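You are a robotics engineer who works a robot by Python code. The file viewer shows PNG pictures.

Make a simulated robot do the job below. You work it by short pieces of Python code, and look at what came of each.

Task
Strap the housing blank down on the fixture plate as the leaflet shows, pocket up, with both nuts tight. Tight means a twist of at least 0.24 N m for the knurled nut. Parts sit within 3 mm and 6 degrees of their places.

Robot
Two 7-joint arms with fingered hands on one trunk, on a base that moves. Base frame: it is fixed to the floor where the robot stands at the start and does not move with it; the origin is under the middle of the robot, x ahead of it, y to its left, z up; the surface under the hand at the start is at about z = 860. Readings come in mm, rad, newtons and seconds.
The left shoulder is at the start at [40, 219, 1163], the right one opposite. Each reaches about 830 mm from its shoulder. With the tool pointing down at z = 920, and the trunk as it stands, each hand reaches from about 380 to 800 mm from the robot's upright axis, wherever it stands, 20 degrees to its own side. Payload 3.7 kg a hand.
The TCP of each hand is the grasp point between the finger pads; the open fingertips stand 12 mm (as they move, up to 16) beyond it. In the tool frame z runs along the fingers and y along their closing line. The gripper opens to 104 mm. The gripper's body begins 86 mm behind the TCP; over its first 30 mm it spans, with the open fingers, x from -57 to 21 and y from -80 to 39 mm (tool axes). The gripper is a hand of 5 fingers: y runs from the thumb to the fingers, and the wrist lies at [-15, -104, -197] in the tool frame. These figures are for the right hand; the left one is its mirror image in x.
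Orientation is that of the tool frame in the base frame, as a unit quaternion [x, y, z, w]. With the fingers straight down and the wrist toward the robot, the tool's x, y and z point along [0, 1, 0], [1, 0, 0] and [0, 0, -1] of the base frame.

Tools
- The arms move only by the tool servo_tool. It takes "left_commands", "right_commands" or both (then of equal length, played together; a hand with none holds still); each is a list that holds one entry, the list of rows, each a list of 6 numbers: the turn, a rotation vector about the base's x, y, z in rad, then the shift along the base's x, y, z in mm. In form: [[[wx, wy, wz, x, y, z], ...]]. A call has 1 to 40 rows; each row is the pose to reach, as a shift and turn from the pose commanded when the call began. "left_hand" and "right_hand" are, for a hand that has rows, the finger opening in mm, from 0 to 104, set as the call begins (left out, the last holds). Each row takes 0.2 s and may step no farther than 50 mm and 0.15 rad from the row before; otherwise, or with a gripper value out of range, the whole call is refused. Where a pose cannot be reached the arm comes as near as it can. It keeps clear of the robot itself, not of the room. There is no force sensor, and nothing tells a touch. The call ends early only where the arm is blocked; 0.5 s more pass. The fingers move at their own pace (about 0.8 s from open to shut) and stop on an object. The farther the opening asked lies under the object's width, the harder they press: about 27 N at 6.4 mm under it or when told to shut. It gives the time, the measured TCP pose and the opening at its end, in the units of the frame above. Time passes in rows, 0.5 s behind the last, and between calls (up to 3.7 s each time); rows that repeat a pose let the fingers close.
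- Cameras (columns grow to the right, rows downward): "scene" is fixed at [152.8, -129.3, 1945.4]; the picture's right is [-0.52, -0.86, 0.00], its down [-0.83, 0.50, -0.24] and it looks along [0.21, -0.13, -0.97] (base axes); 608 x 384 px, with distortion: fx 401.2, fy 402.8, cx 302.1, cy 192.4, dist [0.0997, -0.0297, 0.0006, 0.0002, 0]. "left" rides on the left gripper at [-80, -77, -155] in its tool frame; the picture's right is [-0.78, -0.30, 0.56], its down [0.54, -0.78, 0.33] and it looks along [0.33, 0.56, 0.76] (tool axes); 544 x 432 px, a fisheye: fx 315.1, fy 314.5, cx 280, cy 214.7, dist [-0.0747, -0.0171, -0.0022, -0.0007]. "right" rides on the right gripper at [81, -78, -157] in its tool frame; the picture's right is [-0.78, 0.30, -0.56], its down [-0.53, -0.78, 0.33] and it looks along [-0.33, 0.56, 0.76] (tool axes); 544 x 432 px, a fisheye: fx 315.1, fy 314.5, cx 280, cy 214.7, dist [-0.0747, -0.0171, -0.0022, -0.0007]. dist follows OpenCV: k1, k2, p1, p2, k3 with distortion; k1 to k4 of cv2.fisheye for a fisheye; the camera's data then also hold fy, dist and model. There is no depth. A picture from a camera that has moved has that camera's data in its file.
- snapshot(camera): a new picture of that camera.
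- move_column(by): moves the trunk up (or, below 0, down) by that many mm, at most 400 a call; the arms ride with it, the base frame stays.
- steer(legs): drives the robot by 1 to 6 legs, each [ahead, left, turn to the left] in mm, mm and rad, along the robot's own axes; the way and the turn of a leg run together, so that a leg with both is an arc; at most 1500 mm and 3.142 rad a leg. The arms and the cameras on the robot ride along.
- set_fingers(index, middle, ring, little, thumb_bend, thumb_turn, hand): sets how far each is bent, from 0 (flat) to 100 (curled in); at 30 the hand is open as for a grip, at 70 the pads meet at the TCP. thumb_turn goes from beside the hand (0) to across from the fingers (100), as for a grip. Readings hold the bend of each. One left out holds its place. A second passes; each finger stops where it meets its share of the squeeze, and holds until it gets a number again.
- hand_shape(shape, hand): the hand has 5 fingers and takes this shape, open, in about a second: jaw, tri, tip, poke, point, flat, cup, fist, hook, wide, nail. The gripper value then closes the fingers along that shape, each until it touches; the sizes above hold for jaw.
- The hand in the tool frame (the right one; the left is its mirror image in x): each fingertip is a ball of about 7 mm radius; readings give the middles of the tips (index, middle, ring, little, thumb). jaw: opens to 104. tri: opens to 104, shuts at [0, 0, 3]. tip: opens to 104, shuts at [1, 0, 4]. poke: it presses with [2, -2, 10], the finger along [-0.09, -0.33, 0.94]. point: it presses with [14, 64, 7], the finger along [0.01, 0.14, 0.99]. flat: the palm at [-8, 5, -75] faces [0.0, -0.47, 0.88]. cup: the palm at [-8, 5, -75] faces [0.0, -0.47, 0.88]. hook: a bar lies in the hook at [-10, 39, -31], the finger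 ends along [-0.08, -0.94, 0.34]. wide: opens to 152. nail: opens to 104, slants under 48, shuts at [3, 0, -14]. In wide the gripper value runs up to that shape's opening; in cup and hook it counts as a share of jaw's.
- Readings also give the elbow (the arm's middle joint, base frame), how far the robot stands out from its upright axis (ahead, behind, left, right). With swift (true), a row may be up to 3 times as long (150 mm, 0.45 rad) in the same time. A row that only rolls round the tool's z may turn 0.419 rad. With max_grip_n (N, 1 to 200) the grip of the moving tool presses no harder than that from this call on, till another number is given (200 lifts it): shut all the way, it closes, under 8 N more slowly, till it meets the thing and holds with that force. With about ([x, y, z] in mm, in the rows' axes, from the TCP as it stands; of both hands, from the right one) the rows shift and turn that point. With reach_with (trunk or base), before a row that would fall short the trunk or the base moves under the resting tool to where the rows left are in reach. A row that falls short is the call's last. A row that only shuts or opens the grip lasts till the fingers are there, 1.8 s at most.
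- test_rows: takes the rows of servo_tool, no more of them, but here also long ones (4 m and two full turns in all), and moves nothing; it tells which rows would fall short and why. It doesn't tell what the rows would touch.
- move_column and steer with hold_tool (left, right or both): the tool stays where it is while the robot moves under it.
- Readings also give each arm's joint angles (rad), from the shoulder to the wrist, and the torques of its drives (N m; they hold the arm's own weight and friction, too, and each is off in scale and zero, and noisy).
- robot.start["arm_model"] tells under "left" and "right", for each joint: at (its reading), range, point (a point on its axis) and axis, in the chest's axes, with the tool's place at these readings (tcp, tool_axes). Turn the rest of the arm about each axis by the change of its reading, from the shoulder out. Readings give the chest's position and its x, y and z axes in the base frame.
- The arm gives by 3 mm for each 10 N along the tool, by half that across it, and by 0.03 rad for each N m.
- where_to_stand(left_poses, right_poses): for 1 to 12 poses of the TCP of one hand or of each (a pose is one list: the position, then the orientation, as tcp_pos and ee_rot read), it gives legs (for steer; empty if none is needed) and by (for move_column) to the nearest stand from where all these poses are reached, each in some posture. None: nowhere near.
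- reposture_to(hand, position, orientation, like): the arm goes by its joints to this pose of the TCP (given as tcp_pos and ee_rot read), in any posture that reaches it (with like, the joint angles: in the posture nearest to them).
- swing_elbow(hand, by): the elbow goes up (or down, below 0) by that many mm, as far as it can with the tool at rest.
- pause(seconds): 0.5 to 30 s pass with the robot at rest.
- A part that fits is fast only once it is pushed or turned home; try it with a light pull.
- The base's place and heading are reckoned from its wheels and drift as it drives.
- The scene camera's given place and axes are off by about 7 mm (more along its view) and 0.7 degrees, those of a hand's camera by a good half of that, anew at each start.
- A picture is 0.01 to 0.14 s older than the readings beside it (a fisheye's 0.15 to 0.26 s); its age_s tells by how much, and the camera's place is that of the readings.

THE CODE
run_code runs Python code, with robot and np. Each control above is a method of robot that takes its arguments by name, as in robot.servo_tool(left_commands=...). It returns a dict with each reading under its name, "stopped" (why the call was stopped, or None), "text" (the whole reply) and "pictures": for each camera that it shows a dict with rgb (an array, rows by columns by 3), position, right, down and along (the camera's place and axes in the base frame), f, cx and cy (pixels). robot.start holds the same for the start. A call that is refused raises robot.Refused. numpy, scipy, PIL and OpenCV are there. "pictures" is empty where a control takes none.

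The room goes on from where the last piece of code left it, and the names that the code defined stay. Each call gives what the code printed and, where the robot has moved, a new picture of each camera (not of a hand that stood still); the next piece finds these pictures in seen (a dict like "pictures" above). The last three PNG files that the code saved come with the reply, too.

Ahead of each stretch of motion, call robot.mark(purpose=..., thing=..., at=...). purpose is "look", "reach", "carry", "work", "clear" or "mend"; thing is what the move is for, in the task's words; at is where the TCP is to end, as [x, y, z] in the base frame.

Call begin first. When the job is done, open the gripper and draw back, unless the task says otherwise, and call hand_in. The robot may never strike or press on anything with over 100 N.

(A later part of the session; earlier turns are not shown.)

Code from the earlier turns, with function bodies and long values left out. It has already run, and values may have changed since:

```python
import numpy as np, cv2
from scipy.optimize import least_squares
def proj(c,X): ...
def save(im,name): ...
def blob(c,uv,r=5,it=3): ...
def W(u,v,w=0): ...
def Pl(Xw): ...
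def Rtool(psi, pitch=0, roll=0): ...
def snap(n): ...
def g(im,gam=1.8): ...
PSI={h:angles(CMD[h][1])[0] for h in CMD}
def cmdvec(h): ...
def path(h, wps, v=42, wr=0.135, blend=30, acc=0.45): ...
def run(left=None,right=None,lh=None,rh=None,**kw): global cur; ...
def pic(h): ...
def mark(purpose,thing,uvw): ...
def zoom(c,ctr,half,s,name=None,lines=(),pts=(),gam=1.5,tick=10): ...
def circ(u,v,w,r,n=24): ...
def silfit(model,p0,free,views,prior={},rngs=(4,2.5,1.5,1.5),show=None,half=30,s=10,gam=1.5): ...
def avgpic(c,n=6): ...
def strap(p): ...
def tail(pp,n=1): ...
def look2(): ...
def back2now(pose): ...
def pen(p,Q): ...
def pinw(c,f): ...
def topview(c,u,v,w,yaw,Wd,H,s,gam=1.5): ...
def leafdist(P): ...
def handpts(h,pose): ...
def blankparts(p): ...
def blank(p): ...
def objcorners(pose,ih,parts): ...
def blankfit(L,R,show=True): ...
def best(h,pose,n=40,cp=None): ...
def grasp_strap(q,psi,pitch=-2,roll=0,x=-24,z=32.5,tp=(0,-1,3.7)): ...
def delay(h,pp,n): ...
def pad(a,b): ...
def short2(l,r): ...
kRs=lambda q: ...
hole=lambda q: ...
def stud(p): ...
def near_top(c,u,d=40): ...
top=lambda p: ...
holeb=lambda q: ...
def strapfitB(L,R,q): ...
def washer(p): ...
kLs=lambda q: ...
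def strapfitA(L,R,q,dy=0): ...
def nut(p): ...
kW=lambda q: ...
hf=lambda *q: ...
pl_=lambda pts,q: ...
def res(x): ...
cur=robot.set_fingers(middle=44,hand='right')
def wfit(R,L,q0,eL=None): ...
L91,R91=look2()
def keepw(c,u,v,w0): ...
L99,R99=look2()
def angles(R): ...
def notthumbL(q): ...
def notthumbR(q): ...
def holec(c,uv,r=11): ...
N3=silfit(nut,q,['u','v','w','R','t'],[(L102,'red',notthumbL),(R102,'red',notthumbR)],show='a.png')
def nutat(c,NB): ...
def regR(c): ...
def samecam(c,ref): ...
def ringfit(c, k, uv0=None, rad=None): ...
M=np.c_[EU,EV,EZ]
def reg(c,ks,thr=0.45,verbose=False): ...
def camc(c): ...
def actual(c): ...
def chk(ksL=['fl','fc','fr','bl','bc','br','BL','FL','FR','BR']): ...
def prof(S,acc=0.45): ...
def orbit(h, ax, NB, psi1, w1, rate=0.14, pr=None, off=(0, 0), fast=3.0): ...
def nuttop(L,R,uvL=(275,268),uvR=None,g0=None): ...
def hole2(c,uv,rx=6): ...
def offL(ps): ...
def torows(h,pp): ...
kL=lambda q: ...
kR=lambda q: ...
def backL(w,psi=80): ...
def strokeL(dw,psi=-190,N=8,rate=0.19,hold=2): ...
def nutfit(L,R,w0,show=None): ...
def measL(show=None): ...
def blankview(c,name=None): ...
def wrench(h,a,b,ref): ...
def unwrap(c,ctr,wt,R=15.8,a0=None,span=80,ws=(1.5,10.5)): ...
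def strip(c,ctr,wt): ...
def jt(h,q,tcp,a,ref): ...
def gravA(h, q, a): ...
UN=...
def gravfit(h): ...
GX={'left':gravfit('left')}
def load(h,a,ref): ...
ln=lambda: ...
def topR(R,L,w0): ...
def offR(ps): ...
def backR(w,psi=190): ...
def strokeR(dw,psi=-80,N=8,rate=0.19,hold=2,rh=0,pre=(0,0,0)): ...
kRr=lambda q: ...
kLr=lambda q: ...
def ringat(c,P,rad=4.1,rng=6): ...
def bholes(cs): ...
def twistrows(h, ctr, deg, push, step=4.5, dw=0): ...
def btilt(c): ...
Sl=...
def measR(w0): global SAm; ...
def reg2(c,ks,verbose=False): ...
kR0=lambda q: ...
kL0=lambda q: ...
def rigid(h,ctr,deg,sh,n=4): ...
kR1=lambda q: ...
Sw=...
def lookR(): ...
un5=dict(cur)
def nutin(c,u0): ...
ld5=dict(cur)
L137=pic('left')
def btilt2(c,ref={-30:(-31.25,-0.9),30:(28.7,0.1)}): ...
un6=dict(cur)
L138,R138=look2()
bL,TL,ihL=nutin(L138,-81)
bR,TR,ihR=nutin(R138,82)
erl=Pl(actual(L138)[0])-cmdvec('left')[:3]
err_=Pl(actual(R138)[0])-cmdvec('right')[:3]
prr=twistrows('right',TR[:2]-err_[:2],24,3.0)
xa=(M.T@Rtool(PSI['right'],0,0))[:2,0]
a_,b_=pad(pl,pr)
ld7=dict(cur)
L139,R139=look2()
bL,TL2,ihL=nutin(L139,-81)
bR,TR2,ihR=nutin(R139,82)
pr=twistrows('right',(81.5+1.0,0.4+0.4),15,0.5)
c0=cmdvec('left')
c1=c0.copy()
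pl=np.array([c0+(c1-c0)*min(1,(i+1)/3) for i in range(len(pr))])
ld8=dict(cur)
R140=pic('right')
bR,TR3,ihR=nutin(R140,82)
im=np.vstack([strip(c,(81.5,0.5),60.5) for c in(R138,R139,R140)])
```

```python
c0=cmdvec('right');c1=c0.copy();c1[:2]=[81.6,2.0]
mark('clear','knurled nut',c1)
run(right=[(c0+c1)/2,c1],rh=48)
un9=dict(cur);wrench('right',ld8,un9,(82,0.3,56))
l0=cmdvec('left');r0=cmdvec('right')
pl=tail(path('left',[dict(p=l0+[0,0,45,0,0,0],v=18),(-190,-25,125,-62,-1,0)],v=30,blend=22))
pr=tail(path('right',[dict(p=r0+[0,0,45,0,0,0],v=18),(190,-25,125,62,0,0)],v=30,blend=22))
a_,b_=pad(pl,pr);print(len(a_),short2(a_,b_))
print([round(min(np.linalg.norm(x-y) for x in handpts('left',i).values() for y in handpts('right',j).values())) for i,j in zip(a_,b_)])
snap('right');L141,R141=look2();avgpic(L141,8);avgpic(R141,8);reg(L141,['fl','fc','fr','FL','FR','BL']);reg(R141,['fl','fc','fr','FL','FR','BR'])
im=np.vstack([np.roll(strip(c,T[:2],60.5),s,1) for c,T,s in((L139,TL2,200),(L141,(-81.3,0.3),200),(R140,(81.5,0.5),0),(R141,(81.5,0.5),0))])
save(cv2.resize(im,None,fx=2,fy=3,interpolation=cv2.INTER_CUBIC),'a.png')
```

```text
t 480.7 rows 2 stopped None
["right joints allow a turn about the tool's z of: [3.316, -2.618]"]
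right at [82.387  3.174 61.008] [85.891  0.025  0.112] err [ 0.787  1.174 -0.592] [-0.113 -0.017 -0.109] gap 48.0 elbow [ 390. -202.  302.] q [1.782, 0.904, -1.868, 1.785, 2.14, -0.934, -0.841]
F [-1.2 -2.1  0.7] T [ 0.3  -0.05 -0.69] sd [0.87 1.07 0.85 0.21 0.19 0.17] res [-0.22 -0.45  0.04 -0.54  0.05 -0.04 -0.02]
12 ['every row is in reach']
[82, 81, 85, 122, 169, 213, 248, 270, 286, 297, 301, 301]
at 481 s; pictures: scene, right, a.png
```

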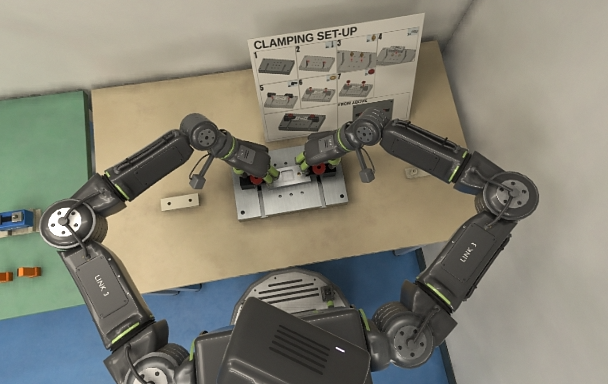

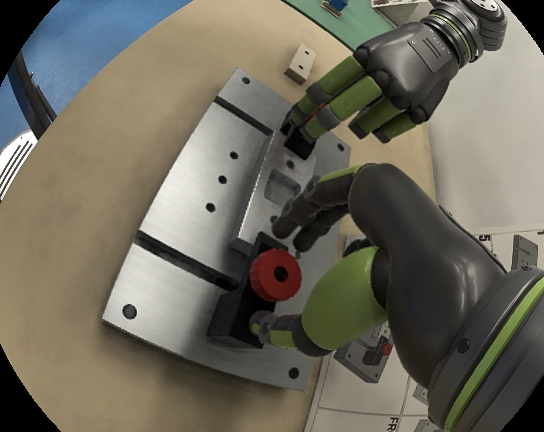

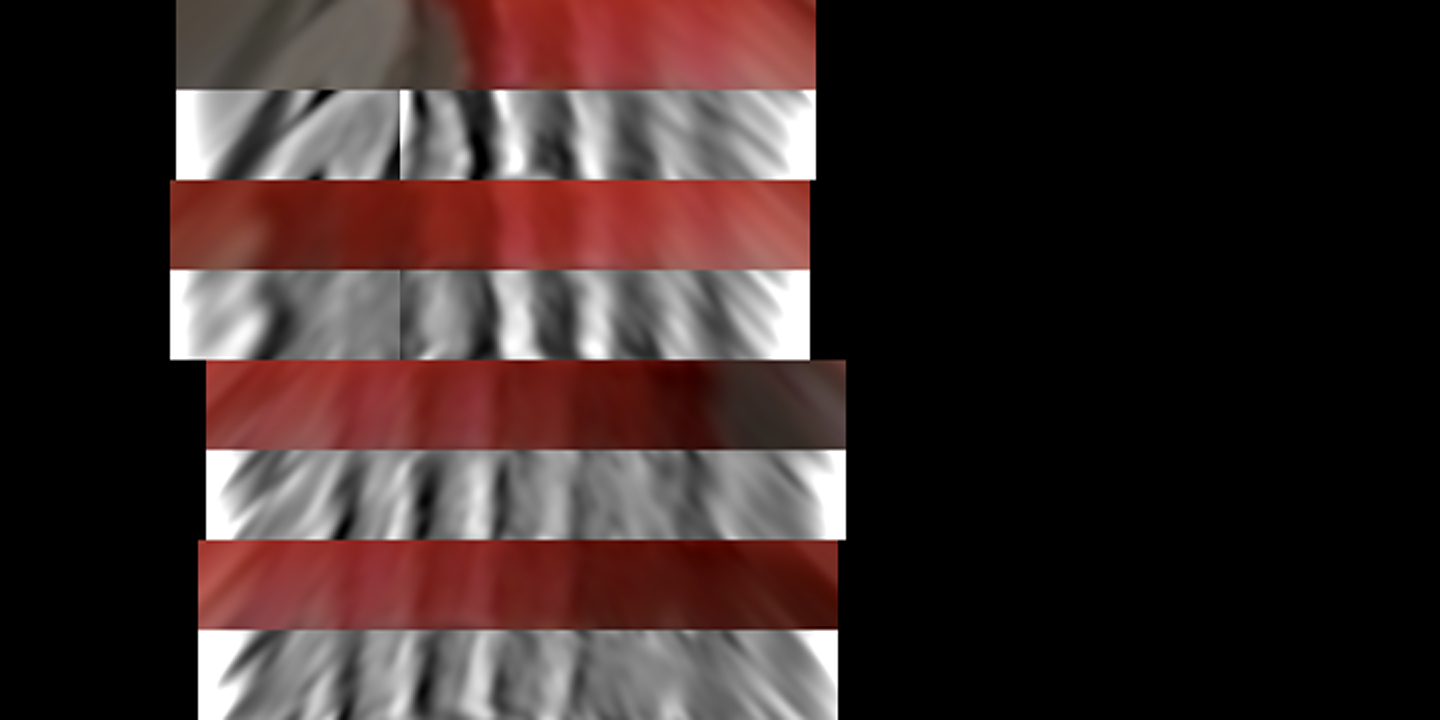

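```python
mark('clear','knurled nuts',b_[-1])
run(left=a_,right=b_,lh=70,rh=70)
L142,R142=look2();avgpic(L142,6);avgpic(R142,6);reg(L142,['fl','fc','fr','FL','FR'],verbose=True);reg(R142,['fl','fc','fr','FL','FR','BL'],verbose=True)
bholes([L142,R142])
kk=lambda c,u:(lambda q:np.linalg.norm(q-proj(camc(c),W(u,0.3,54)),axis=1)>21.5*315/np.linalg.norm(W(u,0.3,54)-np.array(camc(c)['position'])))
FLs=silfit(strap,dict(Sl,w=0,tv=0),['u','v','yaw','w','tv'],[(L142,'dark',kk(L142,-81.3)),(R142,'dark',kk(R142,-81.3))],rngs=(2.5,1.5,1.5),prior={'w':1,'tv':1},show='a.png',half=55,s=5)
FRs=silfit(strap,dict(Sw,w=0,tv=0),['u','v','yaw','w','tv'],[(R142,'dark',kk(R142,81.6)),(L142,'dark',kk(L142,81.6))],rngs=(2.5,1.5,1.5),prior={'w':1,'tv':1},show='b.png',half=55,s=5)
for u in(-81.3,81.6):
    q=dict(N3);q.update(u=u,v=0.3,w=48.8,tu=0,tv=0);n_=silfit(nut,q,['u','v','w','tu','tv'],[(L142,'red'),(R142,'red')],prior={'tu':2,'tv':2})
S=pic('scene');avgpic(S,4);zoom(S,(320,150),(130,90),5,'c.png',gam=1.3)
```

```text
t 483.4 rows 12 stopped None
["left joints allow a turn about the tool's z of: [3.142, -3.316]", "right joints allow a turn about the tool's z of: [3.316, -2.793]"]
left at [-189.758  -25.409  124.408] [-61.948  -0.907  -0.174] err [ 0.242 -0.409 -0.592] [-0.197  0.     0.052] gap 67.3 elbow [-539. -228.  345.] q [2.035, 0.974, -1.941, 2.084, 1.824, -0.805, -0.031]
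right at [190.941 -23.86  124.208] [61.826 -0.152 -0.057] err [ 0.941  1.14  -0.792] [ 0.122  0.107 -0.174] gap 69.7 elbow [ 455. -307.  305.] q [1.977, 1.286, -1.859, 1.957, 2.007, -1.038, -0.499]
left [-0.089  0.068 -0.411] [-1.499 -1.291  1.459] {'fl': [-0.0, 0.0], 'fc': [-0.0, 0.0], 'fr': [-0.1, -0.1], 'FL': [-0.0, -0.0], 'FR': [0.2, -0.1]}
right [-0.043  0.032 -0.005] [-1.465 -0.142 -0.306] {'fc': [-0.1, -0.0], 'fr': [-0.0, -0.1], 'FL': [-0.1, -0.0], 'FR': [0.0, -0.0], 'BL': [0.3, 0.1]}
-30 [-31.288  -1.007  29.729] [[0.0, 0.0], [0.0, -0.0]]
30 [28.526  0.482 29.667] [[0.1, 0.0], [0.1, -0.0]]
tilt -0.05965195280141661
{'u': (-81.68, 0.13), 'v': (0.28, 0.09), 'yaw': (-2.25, 0.16), 'w': (-0.33, 0.13), 'tv': (0.55, 0.21)} n [246, 133] med 0.2
{'u': (82.08, 0.12), 'v': (1.17, 0.09), 'yaw': (178.08, 0.16), 'w': (-0.37, 0.13), 'tv': (-0.24, 0.2)} n [222, 130] med 0.17
{'u': (-81.52, 0.11), 'v': (0.33, 0.12), 'w': (49.5, 0.11), 'tu': (1.1, 0.75), 'tv': (0.19, 0.63)} n [134, 95] med 0.1
{'u': (81.39, 0.11), 'v': (0.65, 0.12), 'w': (49.44, 0.11), 'tu': (1.41, 0.77), 'tv': (0.57, 0.65)} n [93, 132] med 0.1
c.png x0,y0,s 190 60 5
at 483 s; pictures: scene, right, left, a.png, b.png, c.png
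```

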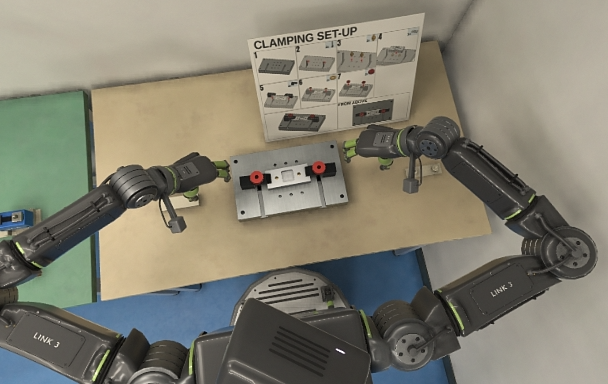

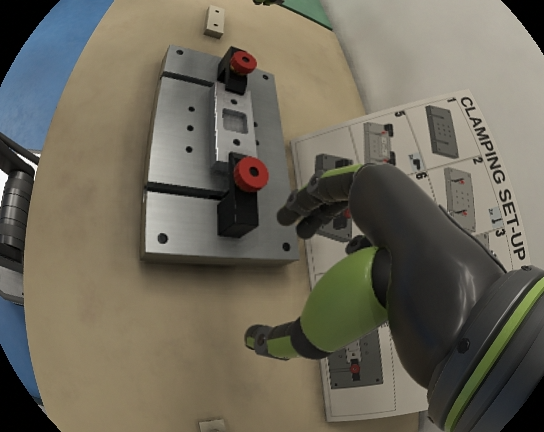

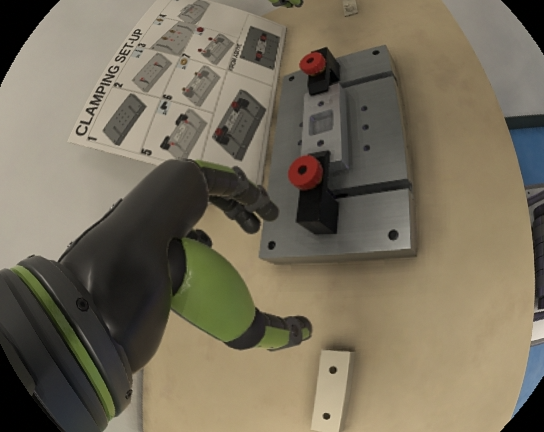

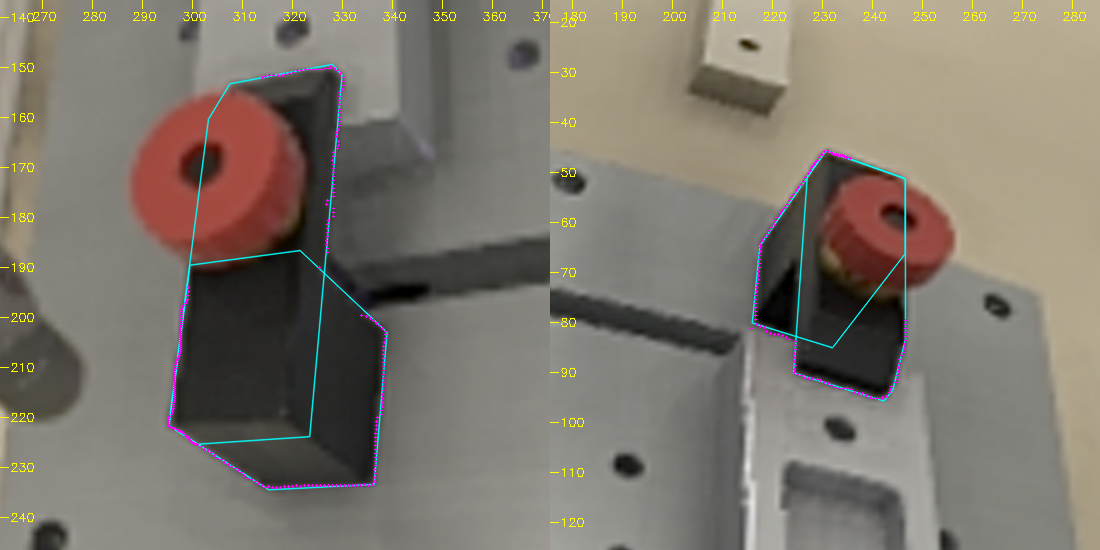

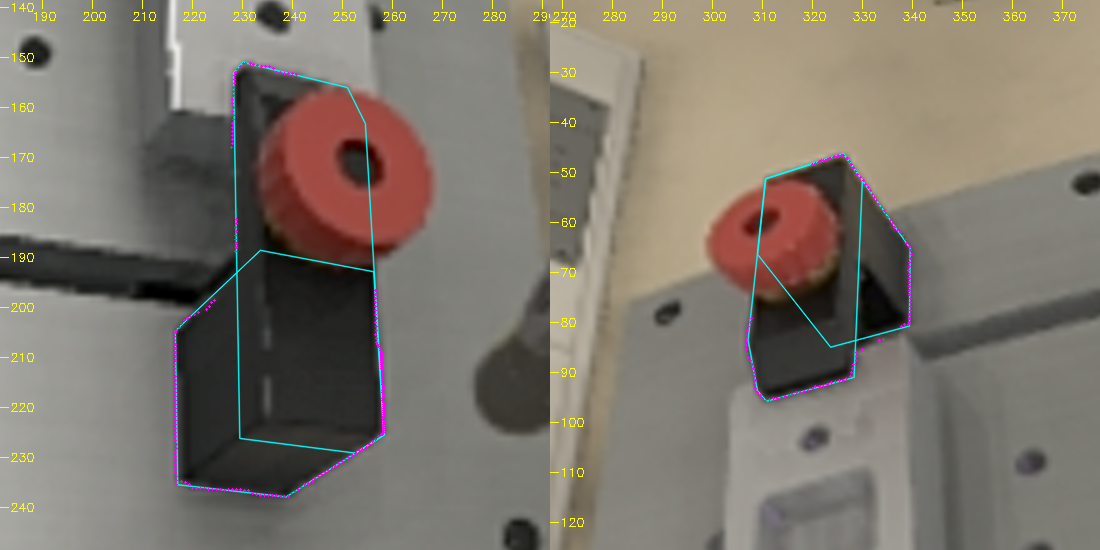

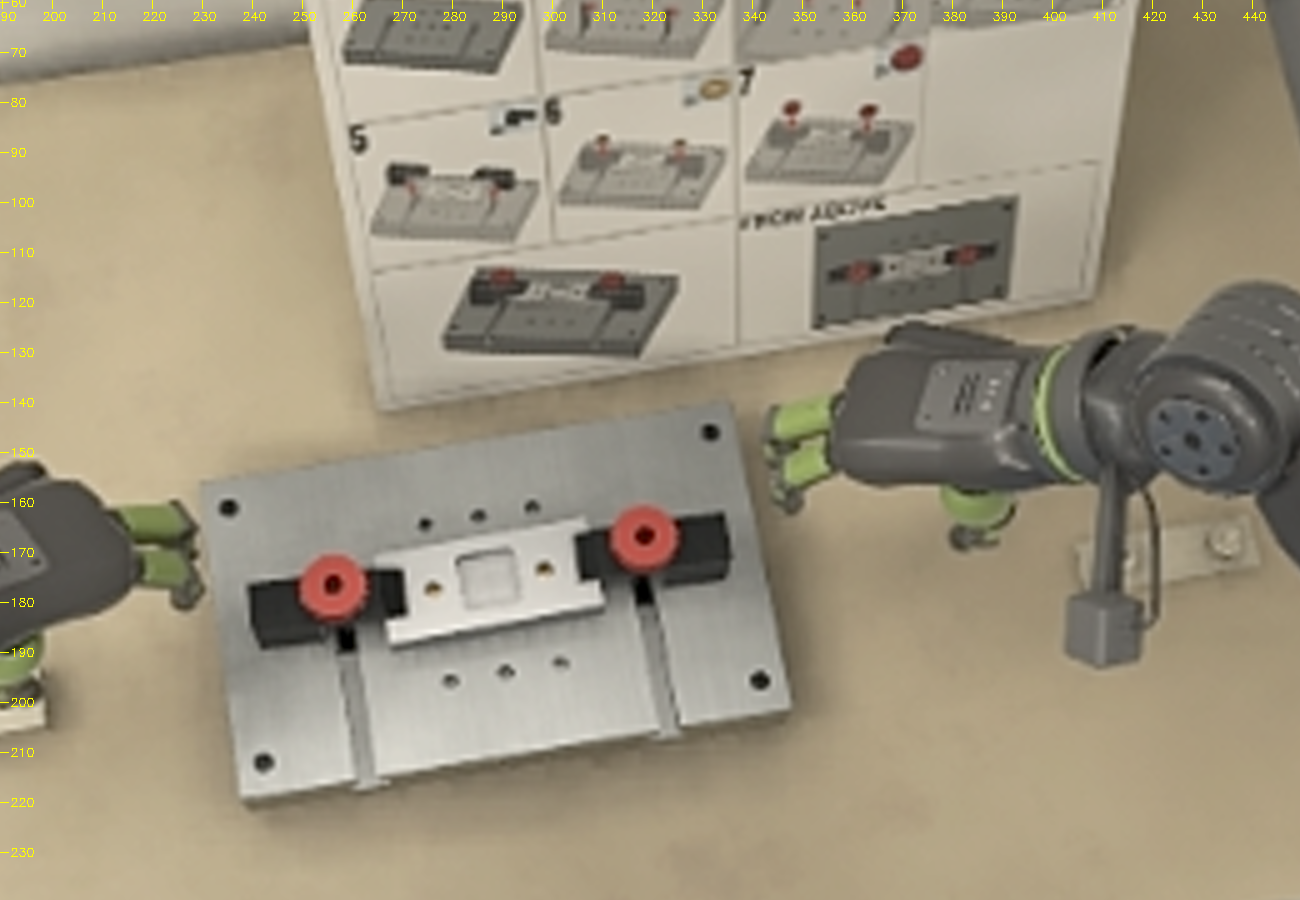

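```python
c=R99;cc=camc(c)
def rayn(c,uv):
    cc=camc(c);A=np.array([cc['right'],cc['down'],cc['along']])
    so=least_squares(lambda x:proj(cc,np.array(cc['position'])+100*np.r_[x,1]@A)-uv,[0.1,0.1]);return so.x
c=R91;cc=camc(c);A=np.array([cc['right'],cc['down'],cc['along']])
hs={'FL':(588/2-.25,133/2-.25),'BL':(667/2-.25,92/2-.25),'BR':(760/2-.25,228/2-.25),'FR':(674/2-.25,273/2-.25)}
hs={k:blob(c,np.array(v),3,3) for k,v in hs.items()};print(hs)
P={'FL':(-135,-72),'BL':(-135,72),'BR':(135,72),'FR':(135,-72)}
H=cv2.getPerspectiveTransform(np.float32([P[k] for k in P]),np.float32([rayn(c,hs[k]) for k in P]))
U,V=np.meshgrid(np.arange(-155,155,0.25),np.arange(95,-95,-0.25));n=cv2.perspectiveTransform(np.stack([U,V],-1).astype(np.float32),H)
uv=proj(cc,np.array(cc['position'])+100*np.concatenate([n,np.ones_like(n[...,:1])],-1)@A).astype(np.float32)
im=cv2.remap(g(c['rgb'],1.6),uv[...,0],uv[...,1],cv2.INTER_CUBIC)
f=lambda p:np.round(np.c_[(np.array(p)[:,0]+155)*4,(95-np.array(p)[:,1])*4]).astype(np.int32)
def rect(u,v,yaw,x0,x1,hw):
    a=np.radians(yaw);R2=np.array([[np.cos(a),-np.sin(a)],[np.sin(a),np.cos(a)]]);return np.array([[x0,-hw],[x1,-hw],[x1,hw],[x0,hw]])@R2.T+[u,v]
for S_ in(FLs,FRs):cv2.polylines(im,[f(rect(S_['u'],S_['v'],S_['yaw'],-45.9,35.6,12.5))],True,(0,255,255),1,cv2.LINE_AA)
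cv2.polylines(im,[f(rect(-1.4,-0.26,1.4,-60,60,25))],True,(255,0,255),1,cv2.LINE_AA)
for u,v,r in((-81.5,0.3,16),(81.4,0.65,16),(-31.3,-1,4),(28.5,0.5,4)):cv2.polylines(im,[f(circ(u,v,0,r))],True,(255,255,0),1,cv2.LINE_AA)
save(im,'a.png')
```

```text
{'FL': array([293.4  ,  65.172]), 'BL': array([332.072,  44.943]), 'BR': array([378.971, 113.017]), 'FR': array([336.787, 135.755])}
at 483 s; pictures: a.png
```

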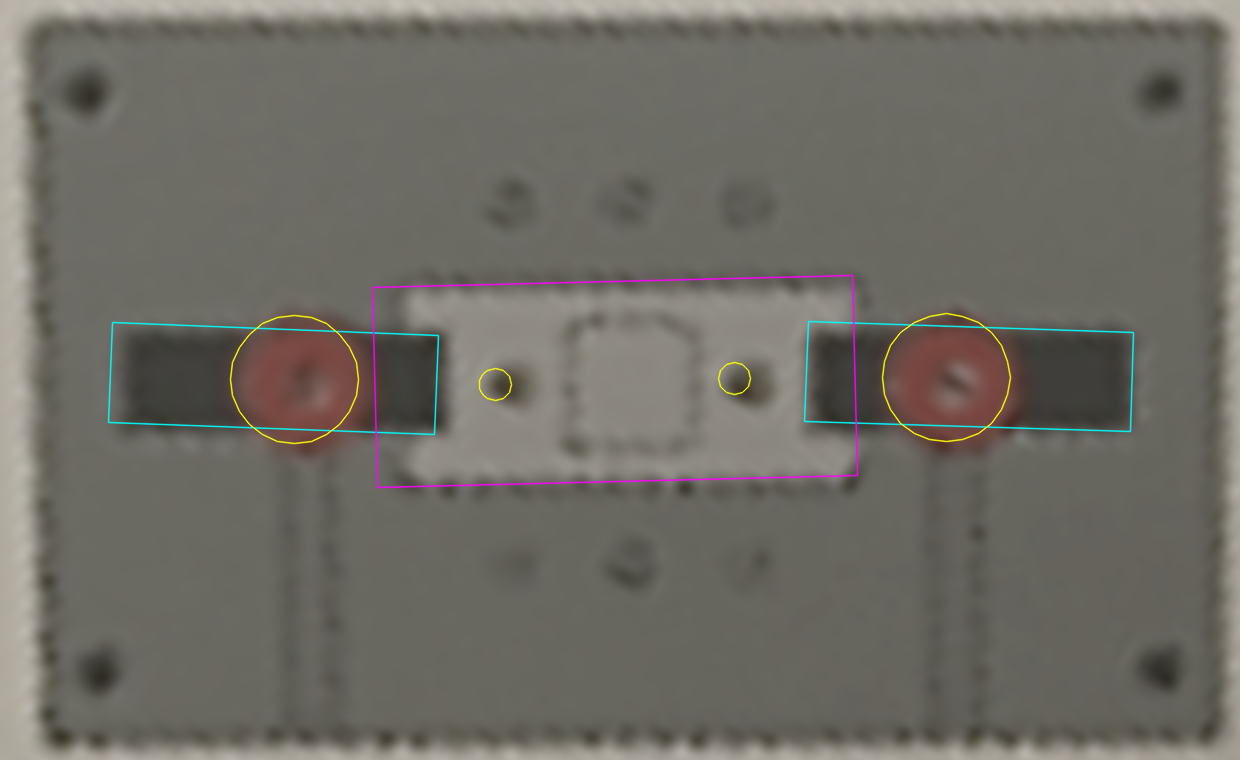

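Request:
hand_in()

```text
Handed in.
```

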